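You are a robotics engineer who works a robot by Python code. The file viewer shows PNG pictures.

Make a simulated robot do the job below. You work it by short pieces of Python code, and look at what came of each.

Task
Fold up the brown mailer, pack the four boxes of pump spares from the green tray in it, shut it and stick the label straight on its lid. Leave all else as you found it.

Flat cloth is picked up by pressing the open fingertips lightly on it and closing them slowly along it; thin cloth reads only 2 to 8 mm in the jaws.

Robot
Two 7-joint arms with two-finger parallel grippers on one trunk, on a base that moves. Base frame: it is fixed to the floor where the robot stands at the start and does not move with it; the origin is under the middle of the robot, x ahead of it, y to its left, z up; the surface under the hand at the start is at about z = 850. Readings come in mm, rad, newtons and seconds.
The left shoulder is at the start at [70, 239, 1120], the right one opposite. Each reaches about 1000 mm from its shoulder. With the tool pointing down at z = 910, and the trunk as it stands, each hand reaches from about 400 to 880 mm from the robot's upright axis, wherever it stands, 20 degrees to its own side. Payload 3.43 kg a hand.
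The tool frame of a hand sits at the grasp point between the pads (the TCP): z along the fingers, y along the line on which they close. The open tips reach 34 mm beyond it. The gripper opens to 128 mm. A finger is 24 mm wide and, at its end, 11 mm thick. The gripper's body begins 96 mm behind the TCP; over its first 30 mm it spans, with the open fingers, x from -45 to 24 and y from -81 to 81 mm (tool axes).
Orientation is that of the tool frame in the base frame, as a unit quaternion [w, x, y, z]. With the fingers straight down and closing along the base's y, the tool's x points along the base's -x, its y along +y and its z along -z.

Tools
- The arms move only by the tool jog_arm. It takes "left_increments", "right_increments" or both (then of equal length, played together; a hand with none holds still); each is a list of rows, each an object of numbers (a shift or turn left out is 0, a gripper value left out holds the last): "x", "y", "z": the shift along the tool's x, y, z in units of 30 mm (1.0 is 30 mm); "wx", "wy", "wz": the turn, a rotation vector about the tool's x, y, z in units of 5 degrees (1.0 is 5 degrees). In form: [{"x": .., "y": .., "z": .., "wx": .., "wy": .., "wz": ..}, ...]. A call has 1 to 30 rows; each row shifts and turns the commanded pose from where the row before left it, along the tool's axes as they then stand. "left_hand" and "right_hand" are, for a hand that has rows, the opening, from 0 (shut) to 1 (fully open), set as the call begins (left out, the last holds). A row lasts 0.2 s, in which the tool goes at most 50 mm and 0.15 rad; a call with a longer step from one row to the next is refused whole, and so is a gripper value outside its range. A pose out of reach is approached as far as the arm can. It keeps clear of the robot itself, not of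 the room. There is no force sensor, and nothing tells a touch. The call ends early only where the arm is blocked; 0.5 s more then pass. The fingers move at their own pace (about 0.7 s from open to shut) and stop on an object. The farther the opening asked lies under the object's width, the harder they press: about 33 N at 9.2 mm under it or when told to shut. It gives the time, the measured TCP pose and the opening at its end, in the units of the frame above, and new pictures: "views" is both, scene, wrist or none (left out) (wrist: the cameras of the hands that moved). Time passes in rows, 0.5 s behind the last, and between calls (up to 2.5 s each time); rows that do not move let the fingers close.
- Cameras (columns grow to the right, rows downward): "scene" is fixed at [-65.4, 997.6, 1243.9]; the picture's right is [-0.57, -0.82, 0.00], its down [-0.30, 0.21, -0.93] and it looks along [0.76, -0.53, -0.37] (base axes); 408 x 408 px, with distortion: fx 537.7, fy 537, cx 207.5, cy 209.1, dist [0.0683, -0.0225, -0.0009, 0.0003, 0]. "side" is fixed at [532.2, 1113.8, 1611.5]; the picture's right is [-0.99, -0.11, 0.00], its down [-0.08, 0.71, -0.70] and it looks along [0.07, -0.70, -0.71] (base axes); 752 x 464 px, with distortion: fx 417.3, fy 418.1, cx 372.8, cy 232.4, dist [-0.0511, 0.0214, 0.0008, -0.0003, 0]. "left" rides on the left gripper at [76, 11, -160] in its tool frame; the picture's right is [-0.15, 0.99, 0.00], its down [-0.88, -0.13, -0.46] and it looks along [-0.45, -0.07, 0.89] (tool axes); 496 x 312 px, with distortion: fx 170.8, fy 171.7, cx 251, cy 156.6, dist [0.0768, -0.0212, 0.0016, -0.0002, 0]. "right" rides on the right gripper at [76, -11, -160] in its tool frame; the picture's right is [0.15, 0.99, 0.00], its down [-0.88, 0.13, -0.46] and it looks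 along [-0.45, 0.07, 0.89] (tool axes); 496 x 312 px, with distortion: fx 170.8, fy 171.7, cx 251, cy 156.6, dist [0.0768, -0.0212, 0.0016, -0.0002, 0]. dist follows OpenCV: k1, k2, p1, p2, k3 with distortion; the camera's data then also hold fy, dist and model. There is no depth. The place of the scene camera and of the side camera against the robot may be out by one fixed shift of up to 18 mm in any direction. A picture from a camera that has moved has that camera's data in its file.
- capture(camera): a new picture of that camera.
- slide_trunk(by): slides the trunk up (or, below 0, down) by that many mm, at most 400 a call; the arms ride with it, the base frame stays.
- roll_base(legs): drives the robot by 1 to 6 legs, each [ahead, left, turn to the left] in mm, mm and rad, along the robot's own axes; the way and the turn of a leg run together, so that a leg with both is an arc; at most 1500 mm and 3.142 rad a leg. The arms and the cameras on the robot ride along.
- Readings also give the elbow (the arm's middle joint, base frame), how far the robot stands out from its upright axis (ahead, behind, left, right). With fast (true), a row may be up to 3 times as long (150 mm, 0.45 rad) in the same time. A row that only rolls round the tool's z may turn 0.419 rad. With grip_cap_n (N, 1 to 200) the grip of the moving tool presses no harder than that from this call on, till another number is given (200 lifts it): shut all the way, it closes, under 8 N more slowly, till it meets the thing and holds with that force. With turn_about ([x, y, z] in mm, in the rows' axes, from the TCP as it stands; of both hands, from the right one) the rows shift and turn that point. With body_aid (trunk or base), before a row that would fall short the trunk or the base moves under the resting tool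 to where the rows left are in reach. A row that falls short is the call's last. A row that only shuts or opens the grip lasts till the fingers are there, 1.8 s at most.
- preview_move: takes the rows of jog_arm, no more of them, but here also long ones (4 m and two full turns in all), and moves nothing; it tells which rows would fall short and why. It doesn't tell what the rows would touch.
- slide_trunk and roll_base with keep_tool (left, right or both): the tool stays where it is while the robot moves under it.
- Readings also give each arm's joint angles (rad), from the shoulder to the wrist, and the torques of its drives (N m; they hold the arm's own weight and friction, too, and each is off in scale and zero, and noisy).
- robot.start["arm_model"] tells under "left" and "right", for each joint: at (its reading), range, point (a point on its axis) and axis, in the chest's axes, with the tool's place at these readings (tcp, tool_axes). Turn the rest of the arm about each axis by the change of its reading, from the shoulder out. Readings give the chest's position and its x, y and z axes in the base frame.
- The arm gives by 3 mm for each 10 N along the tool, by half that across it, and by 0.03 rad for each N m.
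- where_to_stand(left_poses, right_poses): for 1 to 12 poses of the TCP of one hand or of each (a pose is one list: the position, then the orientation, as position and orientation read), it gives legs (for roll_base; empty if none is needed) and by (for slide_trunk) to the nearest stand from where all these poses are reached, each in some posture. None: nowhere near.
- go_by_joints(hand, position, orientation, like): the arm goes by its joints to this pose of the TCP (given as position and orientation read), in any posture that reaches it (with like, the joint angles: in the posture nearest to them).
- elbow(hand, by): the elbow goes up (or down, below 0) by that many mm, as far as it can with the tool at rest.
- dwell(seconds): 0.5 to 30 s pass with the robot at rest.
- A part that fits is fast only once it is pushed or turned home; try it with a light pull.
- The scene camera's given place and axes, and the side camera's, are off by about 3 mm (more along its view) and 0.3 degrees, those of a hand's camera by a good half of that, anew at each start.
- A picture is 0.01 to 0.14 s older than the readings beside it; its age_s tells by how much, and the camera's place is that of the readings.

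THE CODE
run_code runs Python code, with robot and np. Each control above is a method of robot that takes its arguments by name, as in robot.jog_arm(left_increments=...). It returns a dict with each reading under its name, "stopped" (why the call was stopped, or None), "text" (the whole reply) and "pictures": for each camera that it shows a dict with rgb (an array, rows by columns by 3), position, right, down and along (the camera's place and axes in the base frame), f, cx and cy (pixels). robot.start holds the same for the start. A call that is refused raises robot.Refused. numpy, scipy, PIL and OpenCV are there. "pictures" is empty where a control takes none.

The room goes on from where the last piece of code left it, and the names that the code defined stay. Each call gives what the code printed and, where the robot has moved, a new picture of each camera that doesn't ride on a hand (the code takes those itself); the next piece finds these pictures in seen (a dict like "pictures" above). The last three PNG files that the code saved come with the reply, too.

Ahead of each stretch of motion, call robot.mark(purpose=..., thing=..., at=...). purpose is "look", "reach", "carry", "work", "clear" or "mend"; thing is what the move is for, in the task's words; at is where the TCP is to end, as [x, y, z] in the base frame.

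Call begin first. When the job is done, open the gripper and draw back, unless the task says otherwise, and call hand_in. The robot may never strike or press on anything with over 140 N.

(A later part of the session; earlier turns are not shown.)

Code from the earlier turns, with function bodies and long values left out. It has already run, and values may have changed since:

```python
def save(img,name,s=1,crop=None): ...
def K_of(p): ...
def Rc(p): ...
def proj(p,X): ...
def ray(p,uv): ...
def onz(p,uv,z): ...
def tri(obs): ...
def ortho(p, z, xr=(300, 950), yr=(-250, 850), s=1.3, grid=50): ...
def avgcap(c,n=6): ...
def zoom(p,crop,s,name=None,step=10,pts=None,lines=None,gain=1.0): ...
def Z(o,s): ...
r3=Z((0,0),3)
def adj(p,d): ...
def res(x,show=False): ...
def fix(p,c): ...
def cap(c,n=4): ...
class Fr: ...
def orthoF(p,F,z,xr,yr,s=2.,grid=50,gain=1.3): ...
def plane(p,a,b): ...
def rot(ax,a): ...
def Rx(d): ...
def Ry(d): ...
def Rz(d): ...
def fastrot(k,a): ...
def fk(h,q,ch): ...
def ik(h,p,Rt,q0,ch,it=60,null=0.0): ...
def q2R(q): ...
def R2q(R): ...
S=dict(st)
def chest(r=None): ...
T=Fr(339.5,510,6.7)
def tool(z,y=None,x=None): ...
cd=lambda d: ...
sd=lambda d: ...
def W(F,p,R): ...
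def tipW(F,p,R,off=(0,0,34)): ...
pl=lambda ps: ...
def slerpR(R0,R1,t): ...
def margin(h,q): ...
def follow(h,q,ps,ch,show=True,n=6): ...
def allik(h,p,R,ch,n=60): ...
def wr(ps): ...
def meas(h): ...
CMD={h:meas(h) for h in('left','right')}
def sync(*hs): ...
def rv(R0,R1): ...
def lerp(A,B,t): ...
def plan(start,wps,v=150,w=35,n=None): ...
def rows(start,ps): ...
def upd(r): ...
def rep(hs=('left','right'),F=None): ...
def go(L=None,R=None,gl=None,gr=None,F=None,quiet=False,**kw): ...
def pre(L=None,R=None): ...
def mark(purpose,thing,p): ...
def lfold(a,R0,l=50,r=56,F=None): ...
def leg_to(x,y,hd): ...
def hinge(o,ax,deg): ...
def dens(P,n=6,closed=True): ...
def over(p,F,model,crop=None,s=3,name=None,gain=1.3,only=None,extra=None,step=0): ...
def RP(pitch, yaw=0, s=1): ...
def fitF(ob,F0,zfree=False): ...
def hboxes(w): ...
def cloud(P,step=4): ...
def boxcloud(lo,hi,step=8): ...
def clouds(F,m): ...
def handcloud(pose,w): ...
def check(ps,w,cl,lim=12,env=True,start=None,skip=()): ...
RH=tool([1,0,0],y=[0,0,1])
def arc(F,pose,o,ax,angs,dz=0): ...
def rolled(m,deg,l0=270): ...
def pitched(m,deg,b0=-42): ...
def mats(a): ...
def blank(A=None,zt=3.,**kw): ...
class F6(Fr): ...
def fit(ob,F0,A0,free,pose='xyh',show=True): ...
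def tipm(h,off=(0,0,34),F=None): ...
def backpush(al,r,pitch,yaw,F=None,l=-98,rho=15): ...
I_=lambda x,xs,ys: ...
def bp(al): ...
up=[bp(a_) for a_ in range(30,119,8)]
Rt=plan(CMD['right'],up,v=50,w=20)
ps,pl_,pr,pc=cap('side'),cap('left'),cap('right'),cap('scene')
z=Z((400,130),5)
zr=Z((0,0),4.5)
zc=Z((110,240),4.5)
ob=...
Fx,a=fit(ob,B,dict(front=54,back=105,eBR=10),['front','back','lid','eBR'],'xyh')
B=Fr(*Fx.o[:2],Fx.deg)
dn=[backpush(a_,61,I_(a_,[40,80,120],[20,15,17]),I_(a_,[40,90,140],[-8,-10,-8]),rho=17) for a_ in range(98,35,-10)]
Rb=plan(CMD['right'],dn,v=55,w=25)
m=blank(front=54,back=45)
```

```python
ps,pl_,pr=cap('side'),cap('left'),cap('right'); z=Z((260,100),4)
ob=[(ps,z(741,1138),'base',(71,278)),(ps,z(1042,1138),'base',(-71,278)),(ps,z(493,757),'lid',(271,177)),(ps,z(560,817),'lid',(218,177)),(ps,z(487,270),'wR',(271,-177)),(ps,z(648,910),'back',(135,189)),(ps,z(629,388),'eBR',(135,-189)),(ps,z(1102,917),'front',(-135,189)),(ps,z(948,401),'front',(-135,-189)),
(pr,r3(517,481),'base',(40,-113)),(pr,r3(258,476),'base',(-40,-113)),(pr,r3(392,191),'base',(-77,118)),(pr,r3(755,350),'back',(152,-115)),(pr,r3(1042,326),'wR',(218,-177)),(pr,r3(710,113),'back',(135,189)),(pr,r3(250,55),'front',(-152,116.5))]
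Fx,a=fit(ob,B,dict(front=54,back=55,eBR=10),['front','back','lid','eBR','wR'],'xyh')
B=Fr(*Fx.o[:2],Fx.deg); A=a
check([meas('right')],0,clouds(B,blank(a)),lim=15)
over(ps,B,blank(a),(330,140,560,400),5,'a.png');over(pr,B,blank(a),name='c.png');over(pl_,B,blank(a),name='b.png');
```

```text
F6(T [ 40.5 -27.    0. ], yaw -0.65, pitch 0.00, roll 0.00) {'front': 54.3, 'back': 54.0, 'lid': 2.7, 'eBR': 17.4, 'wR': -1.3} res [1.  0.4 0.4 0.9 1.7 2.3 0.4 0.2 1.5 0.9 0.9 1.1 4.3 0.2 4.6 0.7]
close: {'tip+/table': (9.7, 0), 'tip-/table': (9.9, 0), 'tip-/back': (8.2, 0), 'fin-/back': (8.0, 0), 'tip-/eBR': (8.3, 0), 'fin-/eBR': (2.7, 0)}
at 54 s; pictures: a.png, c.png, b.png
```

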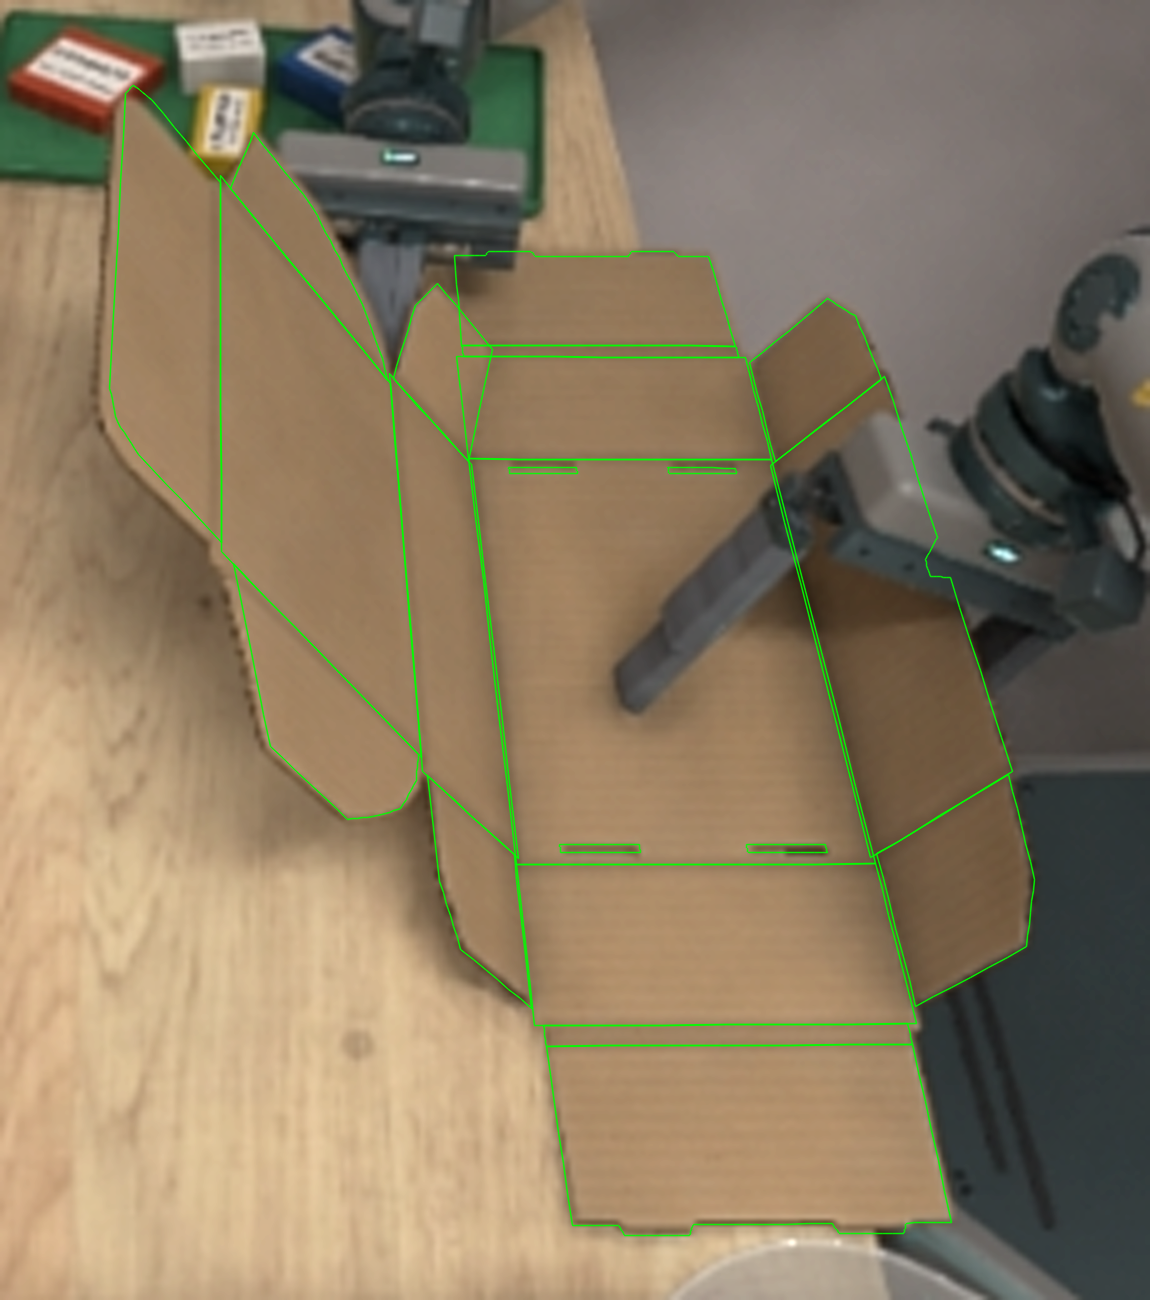

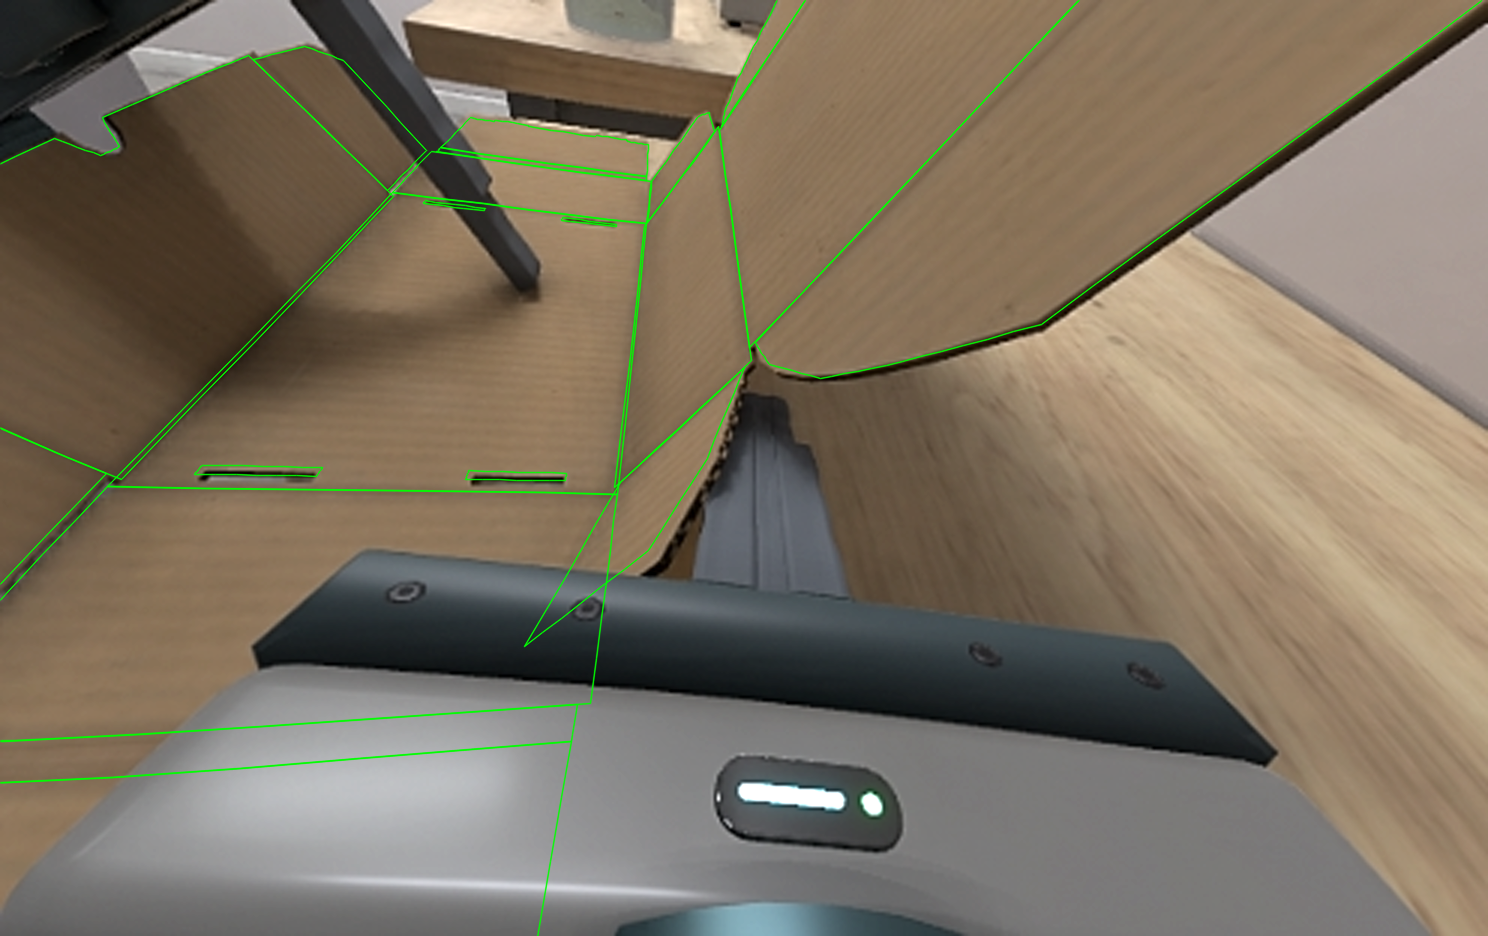

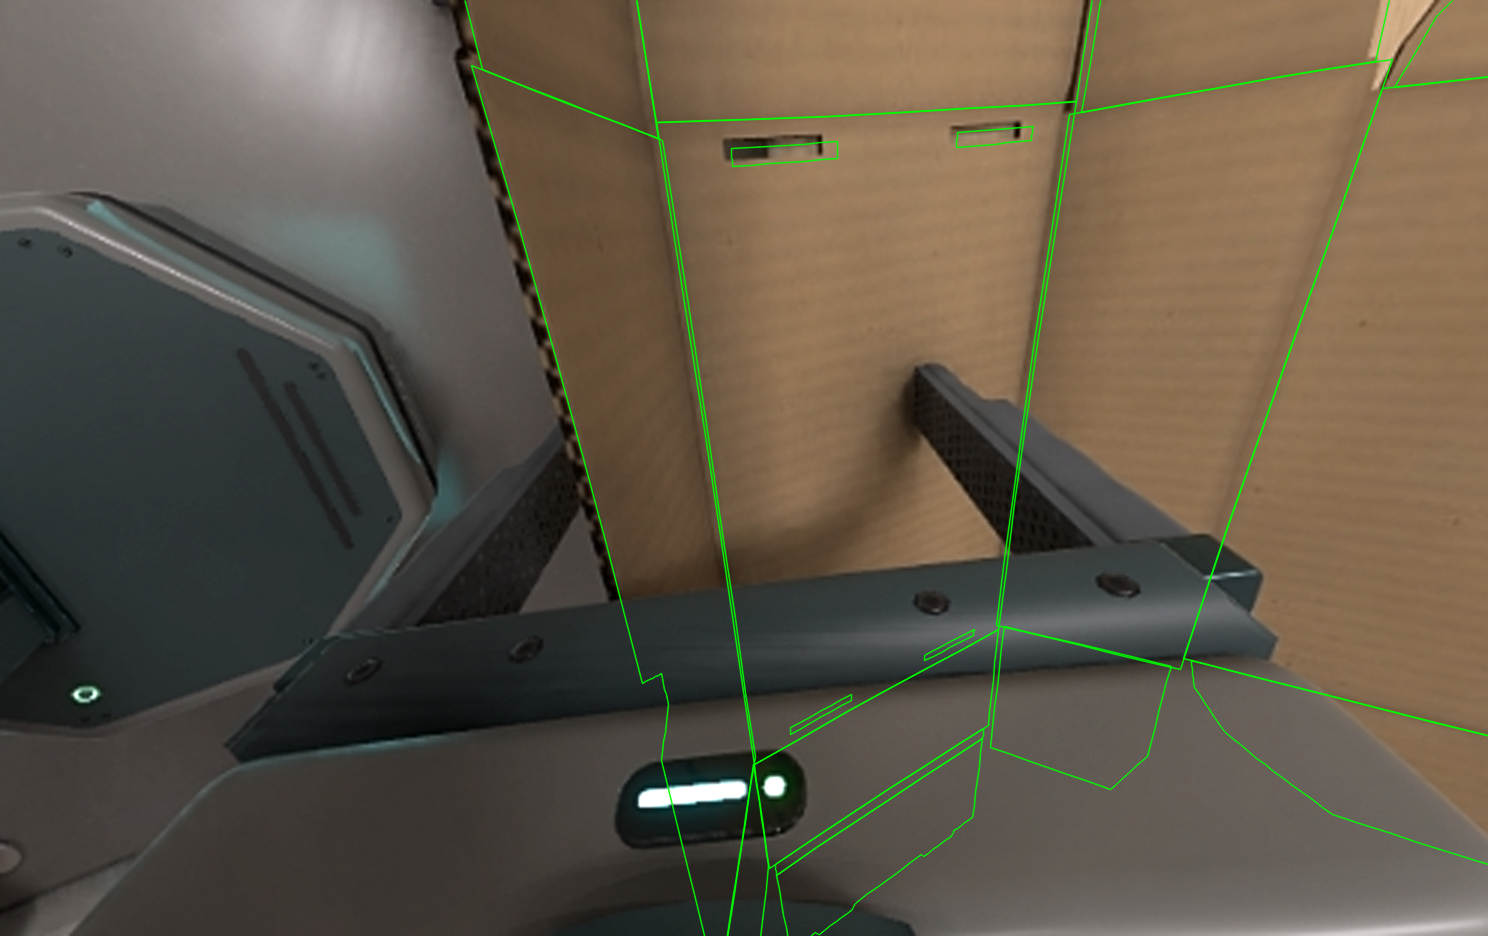

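```python
RLOW=Ry(34)@RH
offL=(0,64,34)
Lt=plan(CMD['left'],[(tipW(B,[8,26,16],Ry(62)@RH,offL),dict(v=50,r=8)),(tipW(B,[-14,-10,16],RLOW,offL),dict(v=70,w=28,r=6)),(tipW(B,[-15,-10,-6.5],RLOW,offL),dict(v=25))])
check(Lt,128,clouds(B,blank(A)),lim=15)
hold=tipW(B,[-15,-10,3],RLOW,offL)
for al,ld in((140,0),(150,0),(155,-3),(160,-10),(165,-18)): print(al,ld,end=' '); check([hold],128,clouds(B,blank(front=54,back=al,lid=ld)),lim=10,env=False,skip=('base',))
def bp2(al): 
    p=I_(al,[55,90,120,165],[16,17,20,27]); y=I_(al,[55,72,92,115,150],[-9,-12,-19,-18,-6])
    return backpush(al,I_(al,[55,120,165],[60,60,56]),p,y,l=-96,rho=I_(al,[55,90,135,165],[16,13,16,15]))
for al in(60,75,90,105,120,135,150,165): print(al,end=' '); check([bp2(al)],0,clouds(B,blank(front=54,back=al,zt=0)),lim=6)
Rt=plan(CMD['right'],[bp2(a_) for a_ in range(60,166,7)],v=45,w=20); print(len(Lt),len(Rt))
pre(Lt); pre(R=Rt)
```

```text
close: {'tip+/table': (-2.4, 11), 'tip+/base': (-5.1, 10), 'rail/front': (4.3, 11), 'fin+/front': (0.1, 11), 'fin+/base': (11.9, 11)}
140 0 close: {'fin+/front': (8.4, 0), 'rail/front': (9.4, 0)}
150 0 close: {'fin+/front': (8.4, 0), 'rail/front': (9.4, 0), 'hous/tuck': (8.2, 0)}
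155 -3 close: {'fin+/front': (8.4, 0), 'rail/front': (9.4, 0), 'fin+/lid': (5.6, 0), 'rail/lid': (3.9, 0), 'hous/lid': (7.1, 0), 'rail/tuck': (2.5, 0), 'hous/tuck': (-5.0, 0)}
160 -10 close: {'fin+/front': (8.4, 0), 'rail/front': (9.4, 0), 'fin+/lid': (3.6, 0), 'rail/lid': (2.4, 0), 'hous/lid': (7.9, 0), 'rail/tuck': (1.5, 0), 'hous/tuck': (-4.8, 0)}
165 -18 close: {'fin+/front': (8.4, 0), 'rail/front': (9.4, 0), 'fin+/lid': (4.1, 0), 'rail/lid': (3.8, 0), 'hous/lid': (9.4, 0), 'rail/tuck': (3.5, 0), 'hous/tuck': (-1.1, 0)}
60 close: {'tip+/back': (3.8, 0), 'tip-/back': (-4.1, 0), 'tip+/eBR': (0.5, 0), 'fin+/eBR': (-5.0, 0), 'tip-/eBR': (-5.3, 0), 'fin-/eBR': (-6.3, 0)}
75 close: {'tip+/back': (3.7, 0), 'tip-/back': (-5.4, 0), 'tip-/lid': (4.8, 0), 'tip+/eBR': (1.4, 0), 'fin+/eBR': (-6.2, 0), 'tip-/eBR': (-5.5, 0), 'fin-/eBR': (-3.0, 0)}
90 close: {'tip+/back': (4.5, 0), 'tip-/back': (-5.3, 0), 'tip-/lid': (-0.5, 0), 'tip+/wR': (2.3, 0), 'fin+/wR': (2.4, 0), 'tip-/wR': (1.4, 0), 'fin-/wR': (1.9, 0), 'tip+/eBR': (-0.4, 0), 'fin+/eBR': (-6.4, 0), 'tip-/eBR': (-4.5, 0), 'fin-/eBR': (-0.1, 0)}
105 close: {'tip+/back': (4.4, 0), 'tip-/back': (-5.0, 0), 'tip-/lid': (0.4, 0), 'fin+/wR': (5.5, 0), 'tip-/wR': (-2.1, 0), 'fin-/wR': (-3.1, 0), 'tip+/eBR': (0.8, 0), 'fin+/eBR': (-2.2, 0), 'tip-/eBR': (-5.5, 0), 'fin-/eBR': (-2.5, 0)}
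120 close: {'tip+/back': (5.8, 0), 'tip-/back': (-2.2, 0), 'tip-/lid': (4.6, 0), 'tip-/wR': (3.4, 0), 'fin-/wR': (-2.5, 0), 'tip+/eBR': (4.9, 0), 'fin+/eBR': (4.0, 0), 'tip-/eBR': (-2.7, 0), 'fin-/eBR': (-1.6, 0)}
135 close: {'tip-/back': (-0.9, 0), 'fin-/wR': (5.5, 0), 'tip-/eBR': (1.3, 0), 'fin-/eBR': (3.8, 0)}
150 close: {'tip+/back': (4.3, 0), 'tip-/back': (0.1, 0), 'tip-/eBR': (4.4, 0)}
165 close: {'tip+/back': (3.5, 0), 'tip-/back': (0.3, 0)}
12 16
preview: every row is in reach
preview: every row is in reach
at 54 s; pictures: scene, side
```

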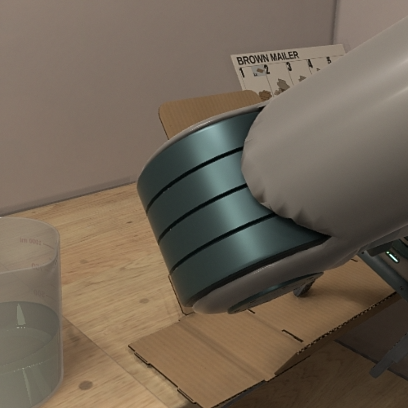

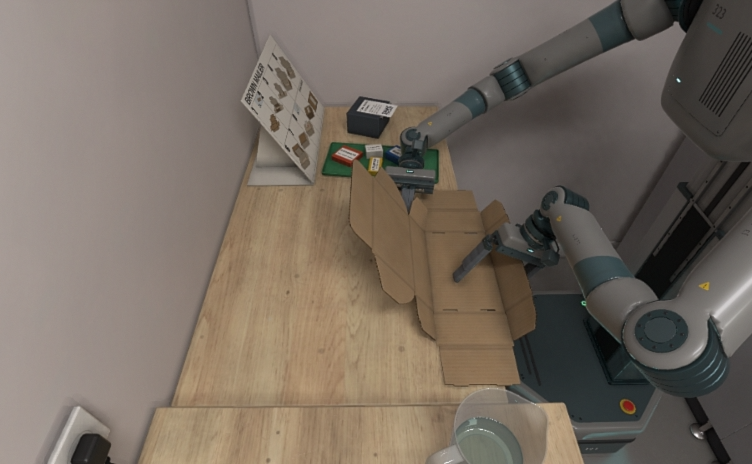

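```python
def bp2(al): 
    p=I_(al,[55,90,120,165],[17,19,21,27]); y=I_(al,[55,72,92,115,150],[4,10,18,17,6])
    return backpush(al,I_(al,[55,120,165],[60,60,56]),p,y,l=-96,rho=I_(al,[55,90,135,165],[15,13.5,17,15]))
for al in(60,75,90,105,120,135,150,162): print(al,end=' '); check([bp2(al)],0,clouds(B,blank(front=54,back=al,zt=0)),lim=6)
Rt=plan(CMD['right'],[bp2(a_) for a_ in range(57,163,7)],v=45,w=20); print(len(Rt))
pre(R=Rt); o=follow('right',np.array(S['right_joint angles']),Rt[::3],chest())
```

```text
60 close: {'tip-/back': (-1.0, 0), 'tip-/eBR': (-1.1, 0), 'fin-/eBR': (-6.1, 0)}
75 close: {'tip-/back': (0.0, 0), 'tip-/lid': (5.4, 0), 'tip-/eBR': (1.5, 0), 'fin-/eBR': (-0.8, 0)}
90 close: {'tip-/back': (0.7, 0), 'tip-/lid': (3.9, 0), 'tip-/wR': (5.6, 0)}
105 close: {'tip-/back': (1.7, 0), 'tip-/lid': (5.7, 0)}
120 close: {'tip-/back': (1.3, 0), 'tip-/eBR': (5.9, 0)}
135 close: {'tip-/back': (2.3, 0)}
150 close: {'tip+/back': (5.4, 0), 'tip-/back': (1.3, 0), 'tip-/eBR': (5.9, 0)}
162 close: {'tip+/back': (3.8, 0), 'tip-/back': (1.6, 0)}
17
preview: every row is in reach
  right 0.0 0.83 [ 0.75  0.43 -1.08  1.05 -0.9   0.86 -1.65] elbow [-147. -519.  226.]
  right 0.0 0.74 [ 0.83  0.34 -1.07  0.84 -0.86  1.17 -1.79] elbow [-117. -486.  242.]
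  right 0.0 0.7 [ 0.89  0.33 -1.12  0.82 -0.87  1.31 -1.8 ] elbow [-101. -480.  260.]
  right 0.0 0.71 [ 0.88  0.39 -1.15  0.97 -0.89  1.27 -1.74] elbow [-110. -503.  259.]
  right 0.0 0.78 [ 0.81  0.5  -1.17  1.24 -0.96  1.05 -1.59] elbow [-141. -548.  250.]
  right 0.0 0.91 [ 0.77  0.56 -1.2   1.39 -1.05  0.88 -1.47] elbow [-160. -571.  245.]
at 54 s; pictures: scene, side
```

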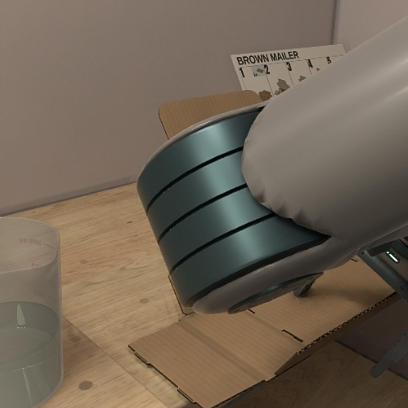

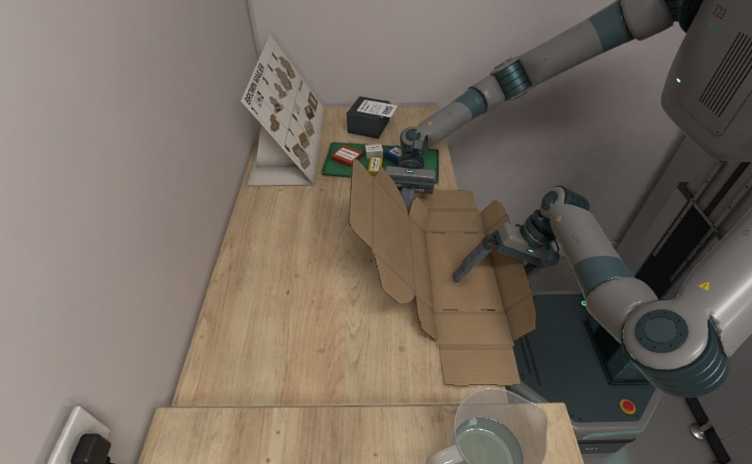

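```python
def bp2(al): 
    p=I_(al,[55,75,90,120,165],[15,16,19,21,27]); y=I_(al,[55,72,92,115,150],[12,14,18,17,6])
    return backpush(al,I_(al,[55,120,165],[58,60,56]),p,y,l=-96,rho=I_(al,[55,90,135,165],[15,13.5,16,14]))
Rt=plan(CMD['right'],[bp2(a_) for a_ in [48]+list(range(57,163,7))],v=45,w=22); print(len(Rt))
if pre(R=Rt):
    mark('reach','base of the brown mailer',Lt[-1]); go(Lt,F=B); print(tipm('left',offL))
    mark('work','back wall of the brown mailer',Rt[-1]); go(R=Rt,F=B); print(tipm('left',offL),S['right_joint torques'])
    m=blank(front=54,back=160,lid=-10)
    over(cap('side'),B,m,(330,140,600,400),5,'a.png');over(cap('right'),B,m,name='c.png');over(cap('left'),B,m,name='b.png');
```

```text
20
preview: every row is in reach
t 56.5 rows 12
left tcp [-79.9 -12.  -31.7] dev [-1.  -2.   8.8] [-0.6 -1.6  0.2] grip 128.2 q [ 0.69  0.48 -1.9   1.98 -0.46 -1.61  0.3 ] elbow [-189.  285.  198.]
[-17.  -11.4   4.2]
t 61.1 rows 20
right tcp [  32.  -125.4   55.6] dev [1.5 0.8 8. ] [ 1.  -0.7 -1. ] grip 0.0 q [ 0.77  0.58 -1.22  1.43 -1.04  0.83 -1.47] elbow [-162. -576.  250.]
[-17.9 -10.8   3.7] [8.41, 9.9, -2.49, 3.51, -1.06, 2.81, 0.09]
at 62 s; pictures: scene, side, a.png, c.png, b.png
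```

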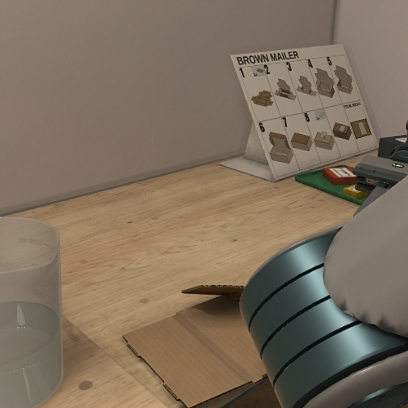

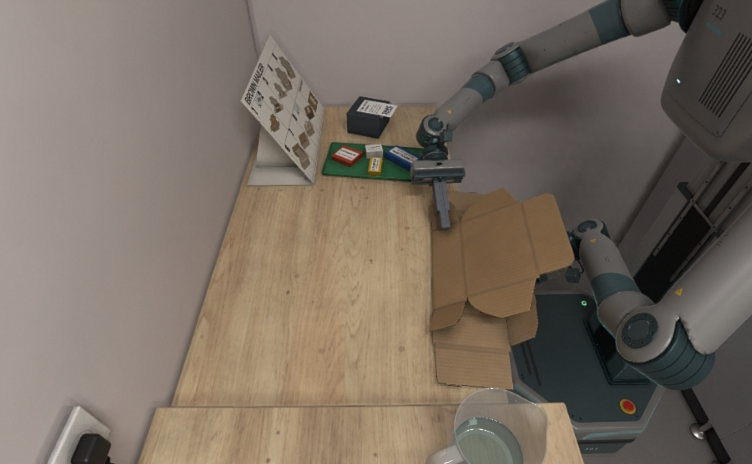

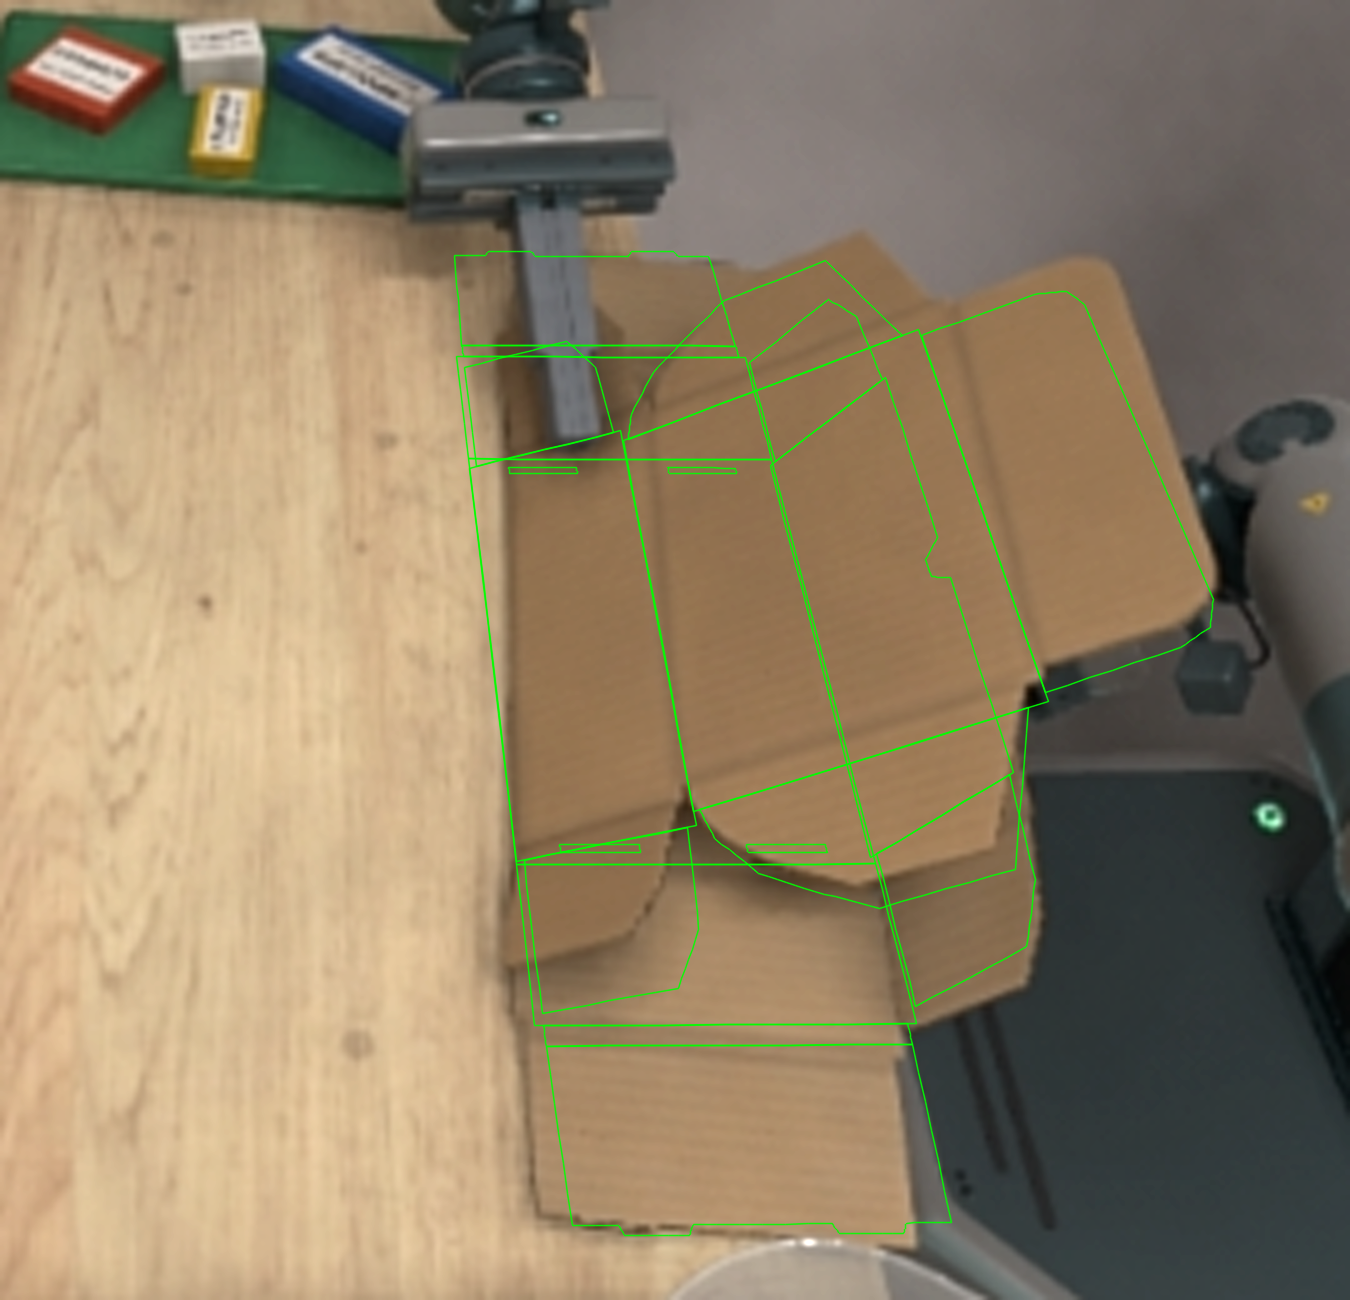

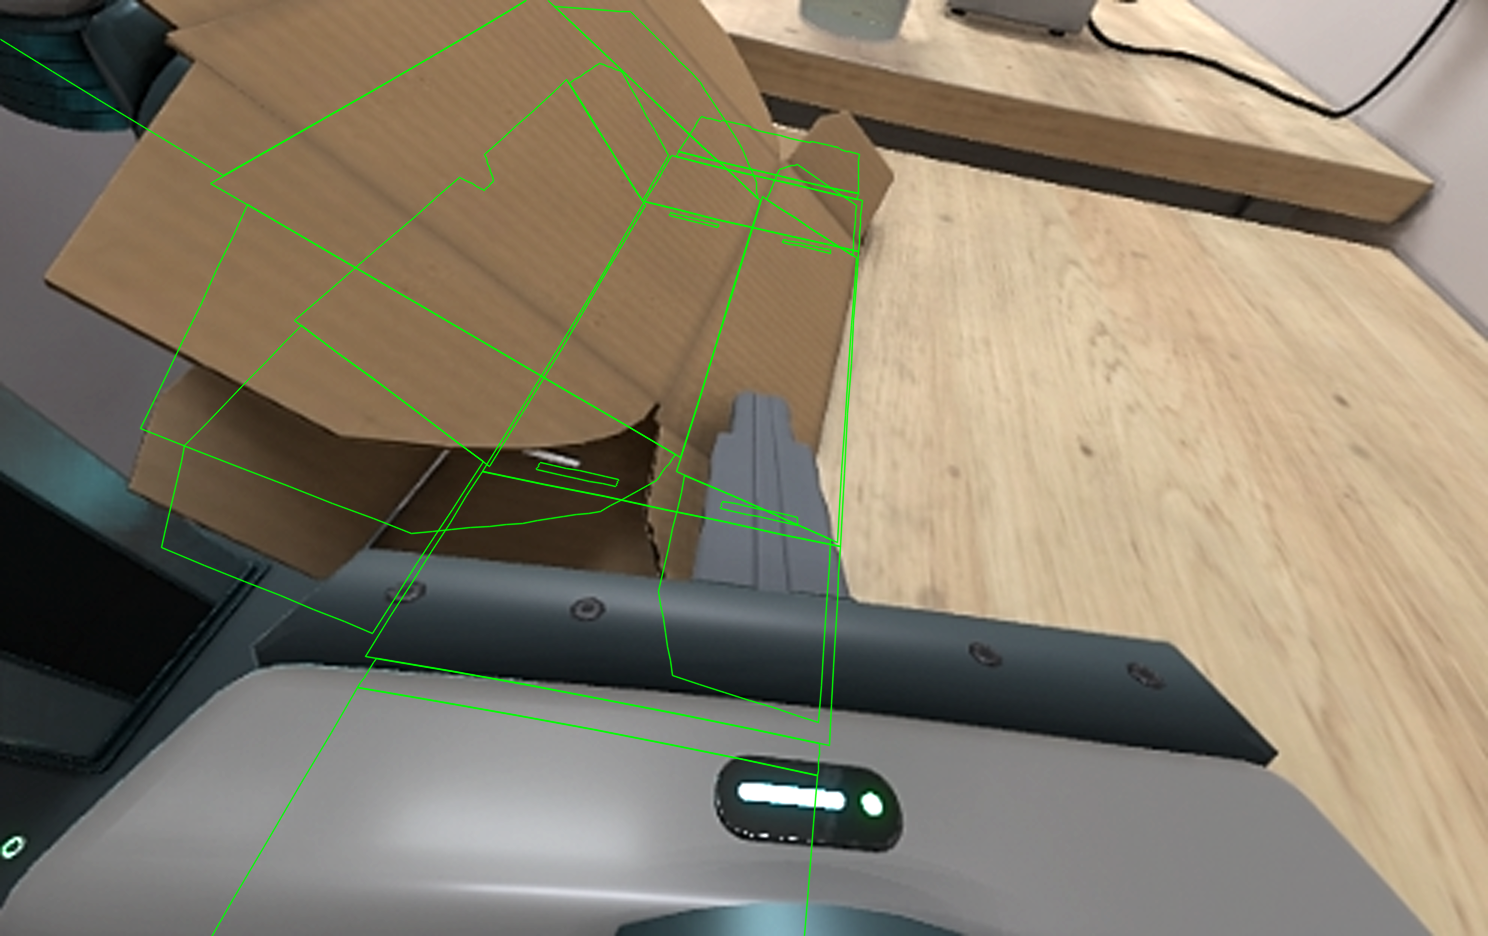

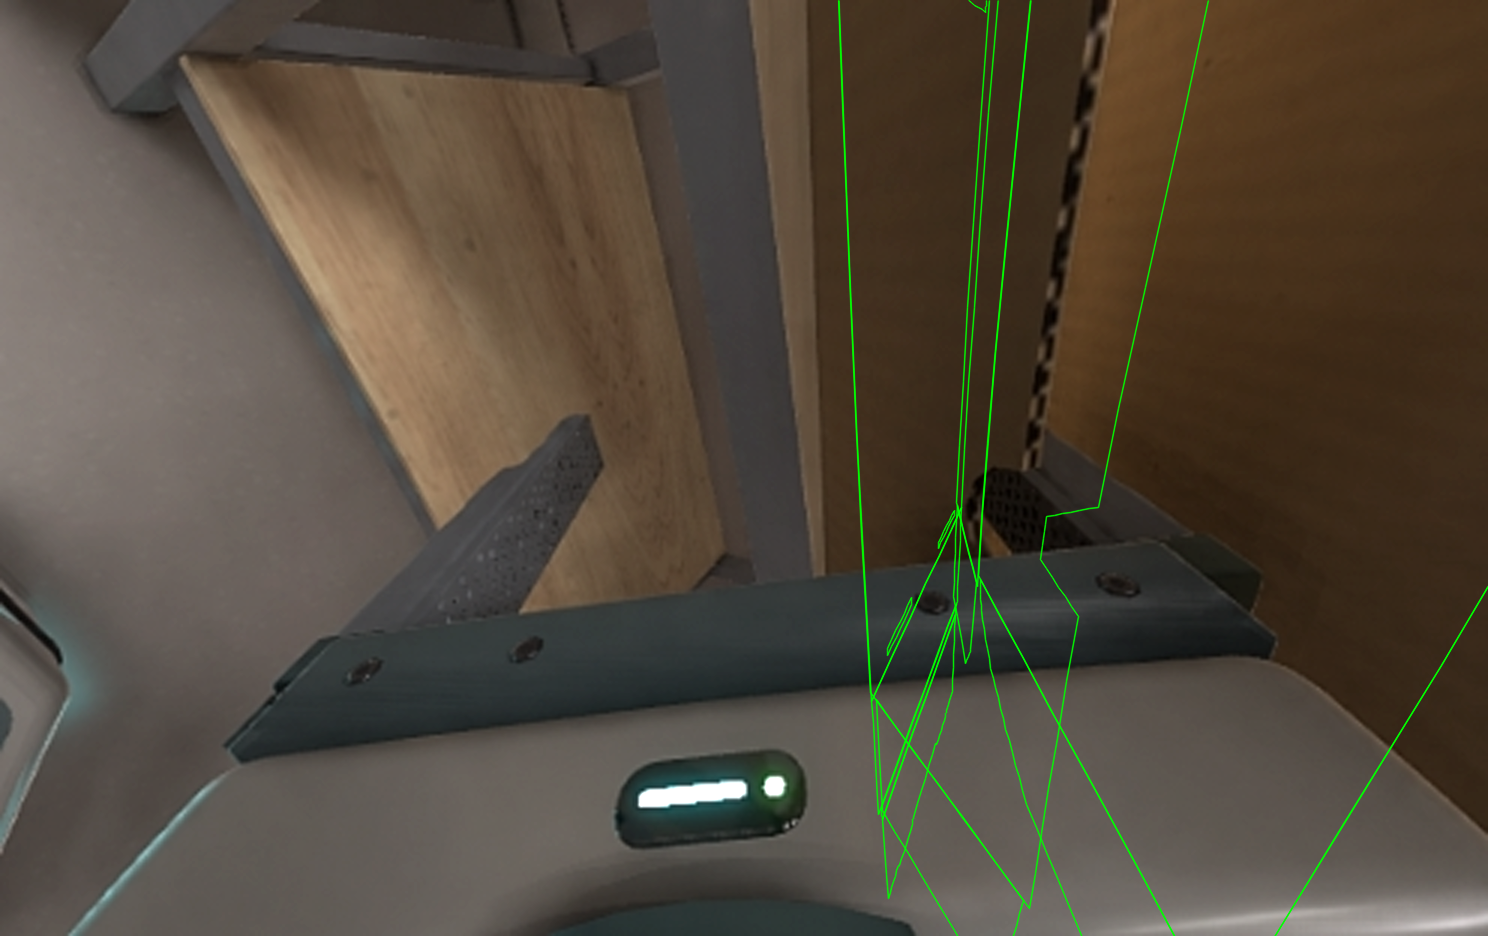

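```python
ps,pl_,pr,pc=cap('side'),cap('left'),cap('right'),cap('scene'); z=Z((330,140),5)
ob=[(ps,z(541,1213),'base',(71,278)),(ps,z(917,1246),'base',(-71,278)),(ps,z(993,848),'lid',(271,177,0)),(ps,z(865,884),'lid',(218,177,0)),(ps,z(860,232),'lid',(271,-177,0)),(ps,z(683,790),'back',(153,114,0)),(ps,z(508,965),'eBL',(80,189,0)),(ps,z(630,933),'eBL',(135,189,0)),(ps,z(1028,983),'front',(-135,189)),(ps,z(918,1027),'front',(-80,189)),(ps,z(622,332),'eBR',(135,-189,0)),(ps,z(498,337),'eBR',(80,-189,0)),
(pr,r3(657,404),'back',(153,-114,0)),(pr,r3(46,277),'lid',(271,-177,0)),(pr,r3(340,432),'lid',(218,-177,0)),(pr,r3(893,177),'eBL',(80,189,0)),(pr,r3(848,114),'eBL',(135,189,0)),(pr,r3(320,579),'front',(-80,-189)),(pr,r3(130,488),'front',(-135,-189))]
Fx,a=fit(ob,B,dict(front=54,back=150,lid=-5),['front','back','lid','eBR','eBL'],'xyh')
B=Fr(*Fx.o[:2],Fx.deg)
over(ps,B,blank(a,zt=0),(330,140,600,400),5,'a.png')
dn=[backpush(a_,60,I_(a_,[55,75,90,120,165],[15,16,19,21,27]),I_(a_,[55,72,92,115,150],[12,14,18,17,8]),l=-96,rho=17) for a_ in range(135,54,-10)]
Rb=plan(CMD['right'],dn,v=50,w=25)
if pre(R=Rb):
    mark('work','back wall of the brown mailer',Rb[-1]); go(R=Rb,F=B); print(S['right_joint torques'])
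    m=blank(front=54,back=75)
    over(cap('side'),B,m,(330,100,600,400),4.5,'b.png');over(cap('right'),B,m,name='c.png');
```

```text
F6(T [ 30.1 -20.4   0. ], yaw -4.98, pitch 0.00, roll 0.00) {'front': 54.6, 'back': 146.0, 'lid': -0.1, 'eBR': -1.9, 'eBL': -21.5} res [2.7 2.7 1.9 2.6 0.9 2.7 2.1 1.1 1.  1.6 4.5 5.2 4.9 0.9 3.5 0.8 1.1 0.9
 6. ]
preview: every row is in reach
t 65.5 rows 13
right tcp [ 127.6 -125.8   47. ] dev [-4.   2.3  1.3] [-0.1  0.1  0.1] grip 0.0 q [ 0.81  0.35 -1.06  0.85 -0.82  1.22 -1.83] elbow [-121. -485.  238.]
[19.26, 5.65, 5.74, 4.44, 1.07, -0.04, -0.05]
at 66 s; pictures: scene, side, a.png, b.png, c.png
```

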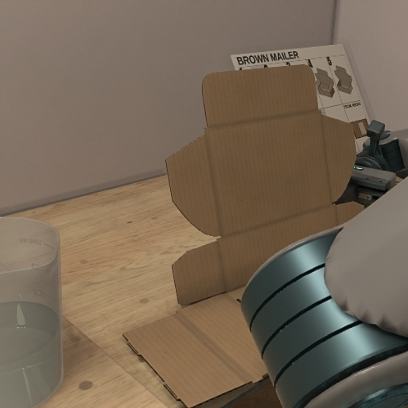

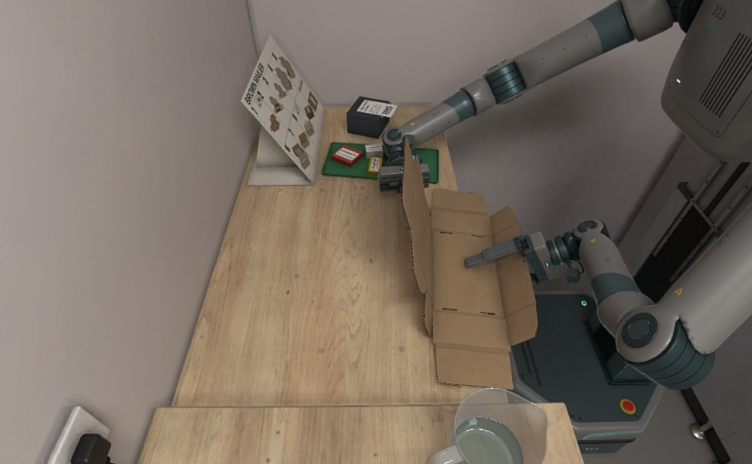

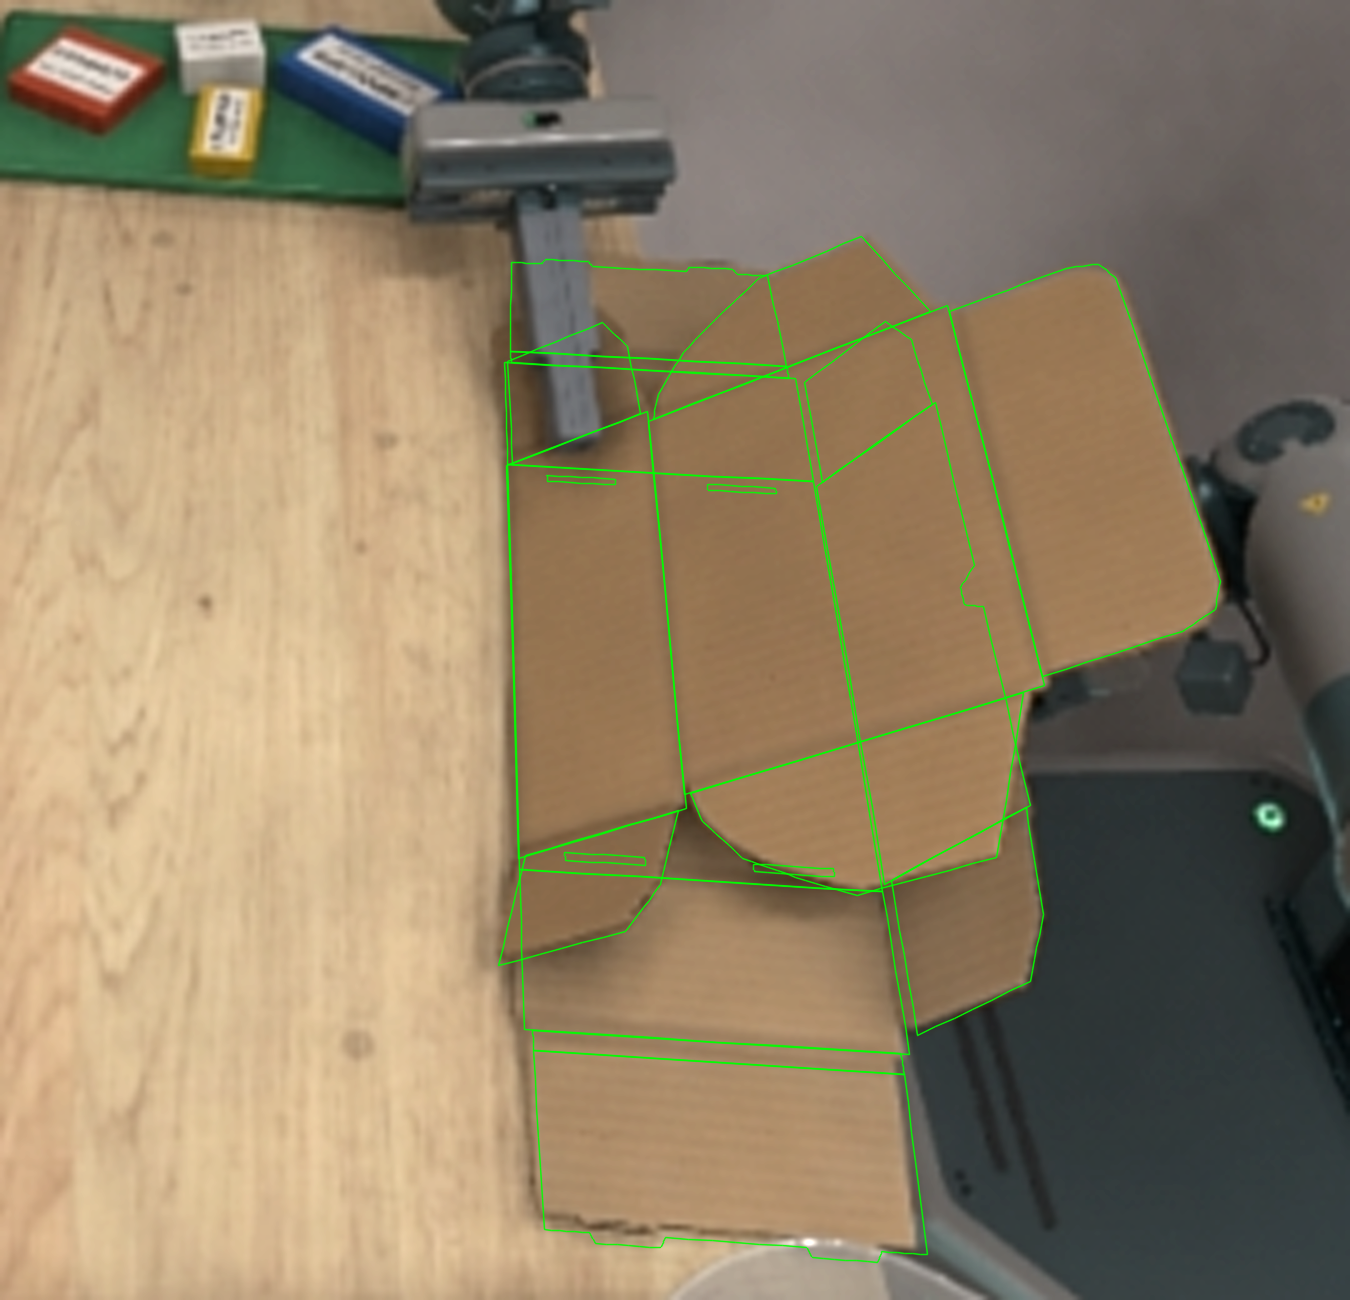

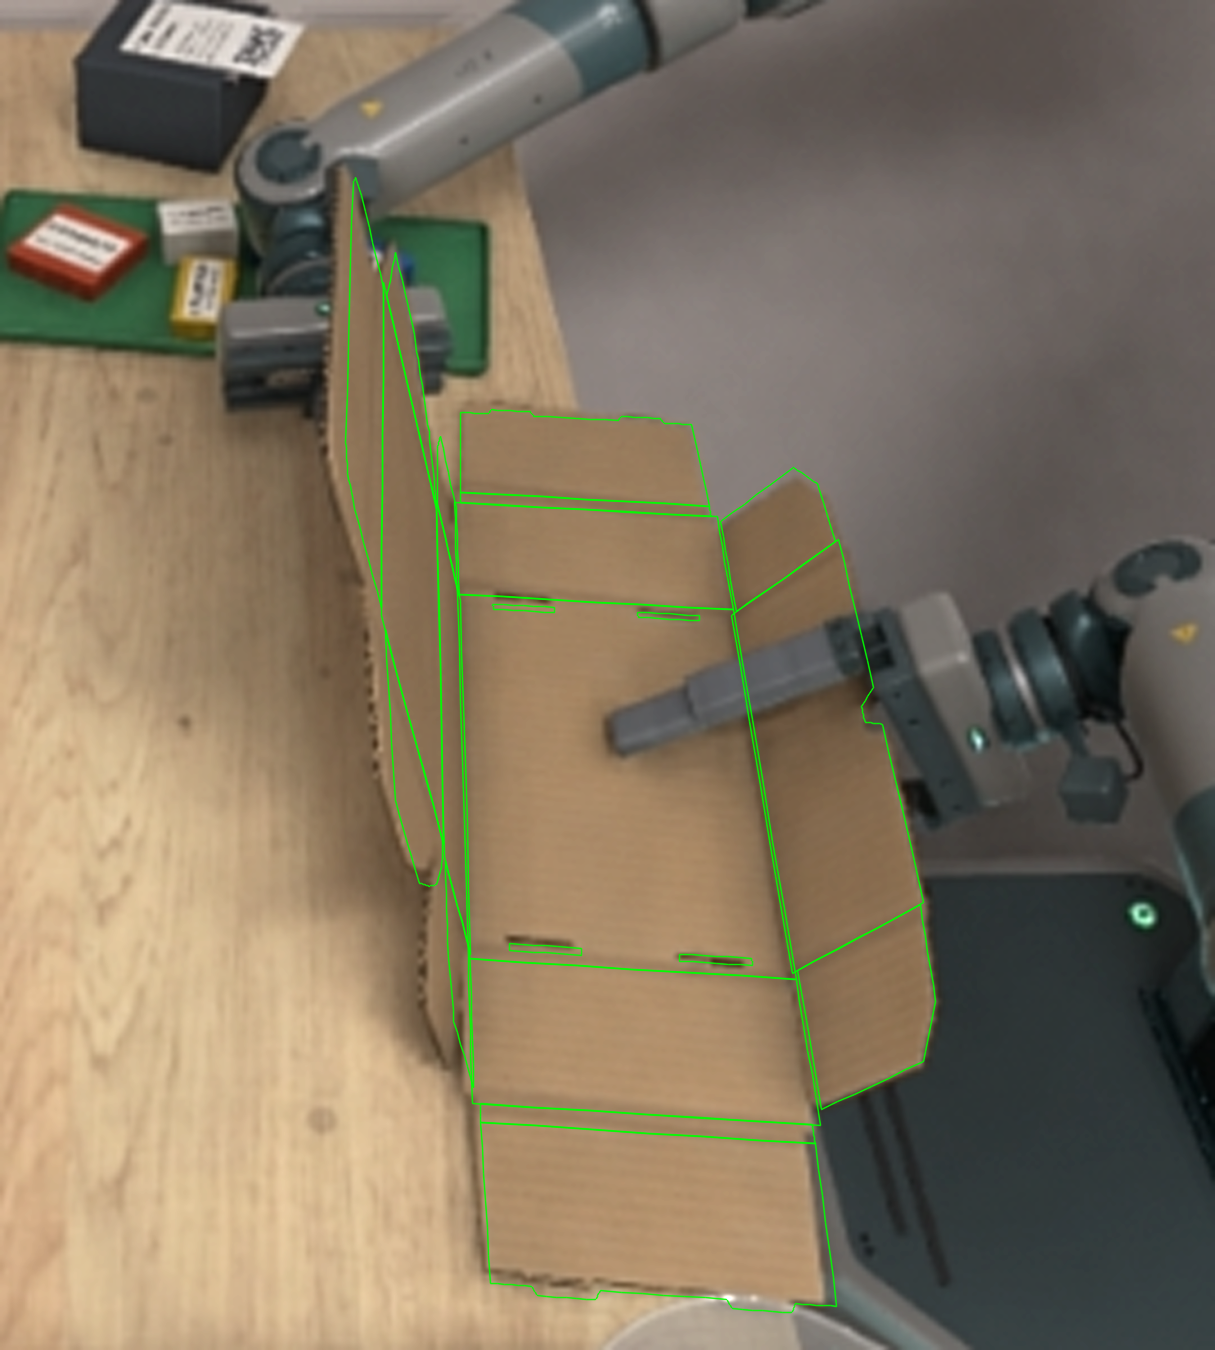

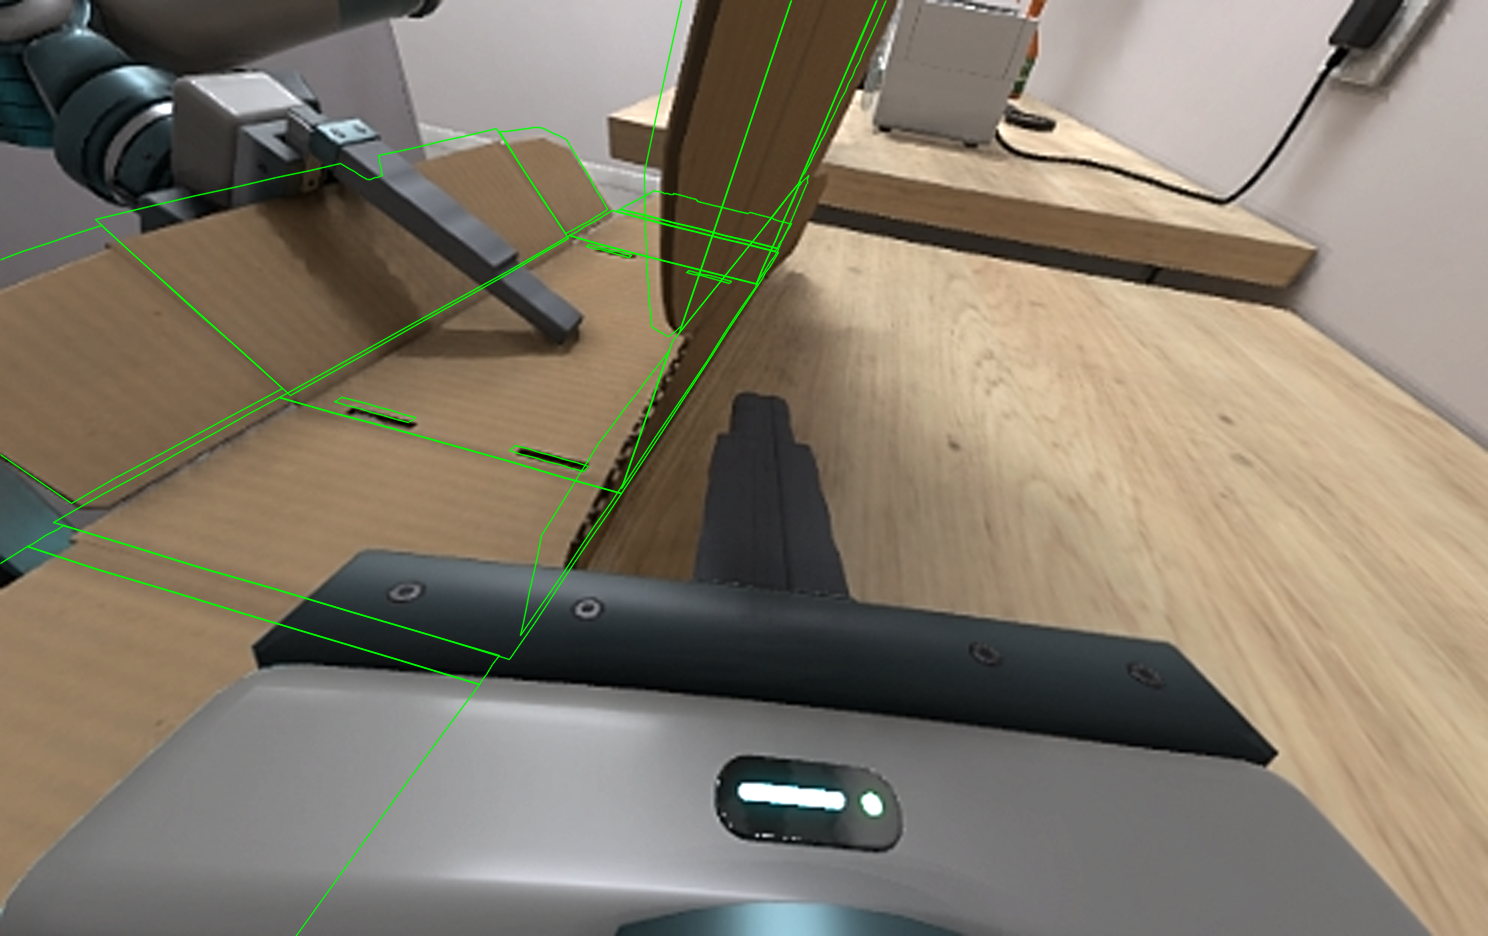

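```python
ps,pl_,pr,pc=cap('side',8),cap('left'),cap('right',8),cap('scene',8)
zoom(ps,(390,130,560,400),5.5,'a.png',step=0,gain=1.4)
zoom(pr,(0,20,300,240),5,'b.png',step=0,gain=1.5)
zoom(pc,(110,55,408,408),4,'c.png',step=0,gain=1.4);
```

```text
at 66 s; pictures: a.png, b.png, c.png
```

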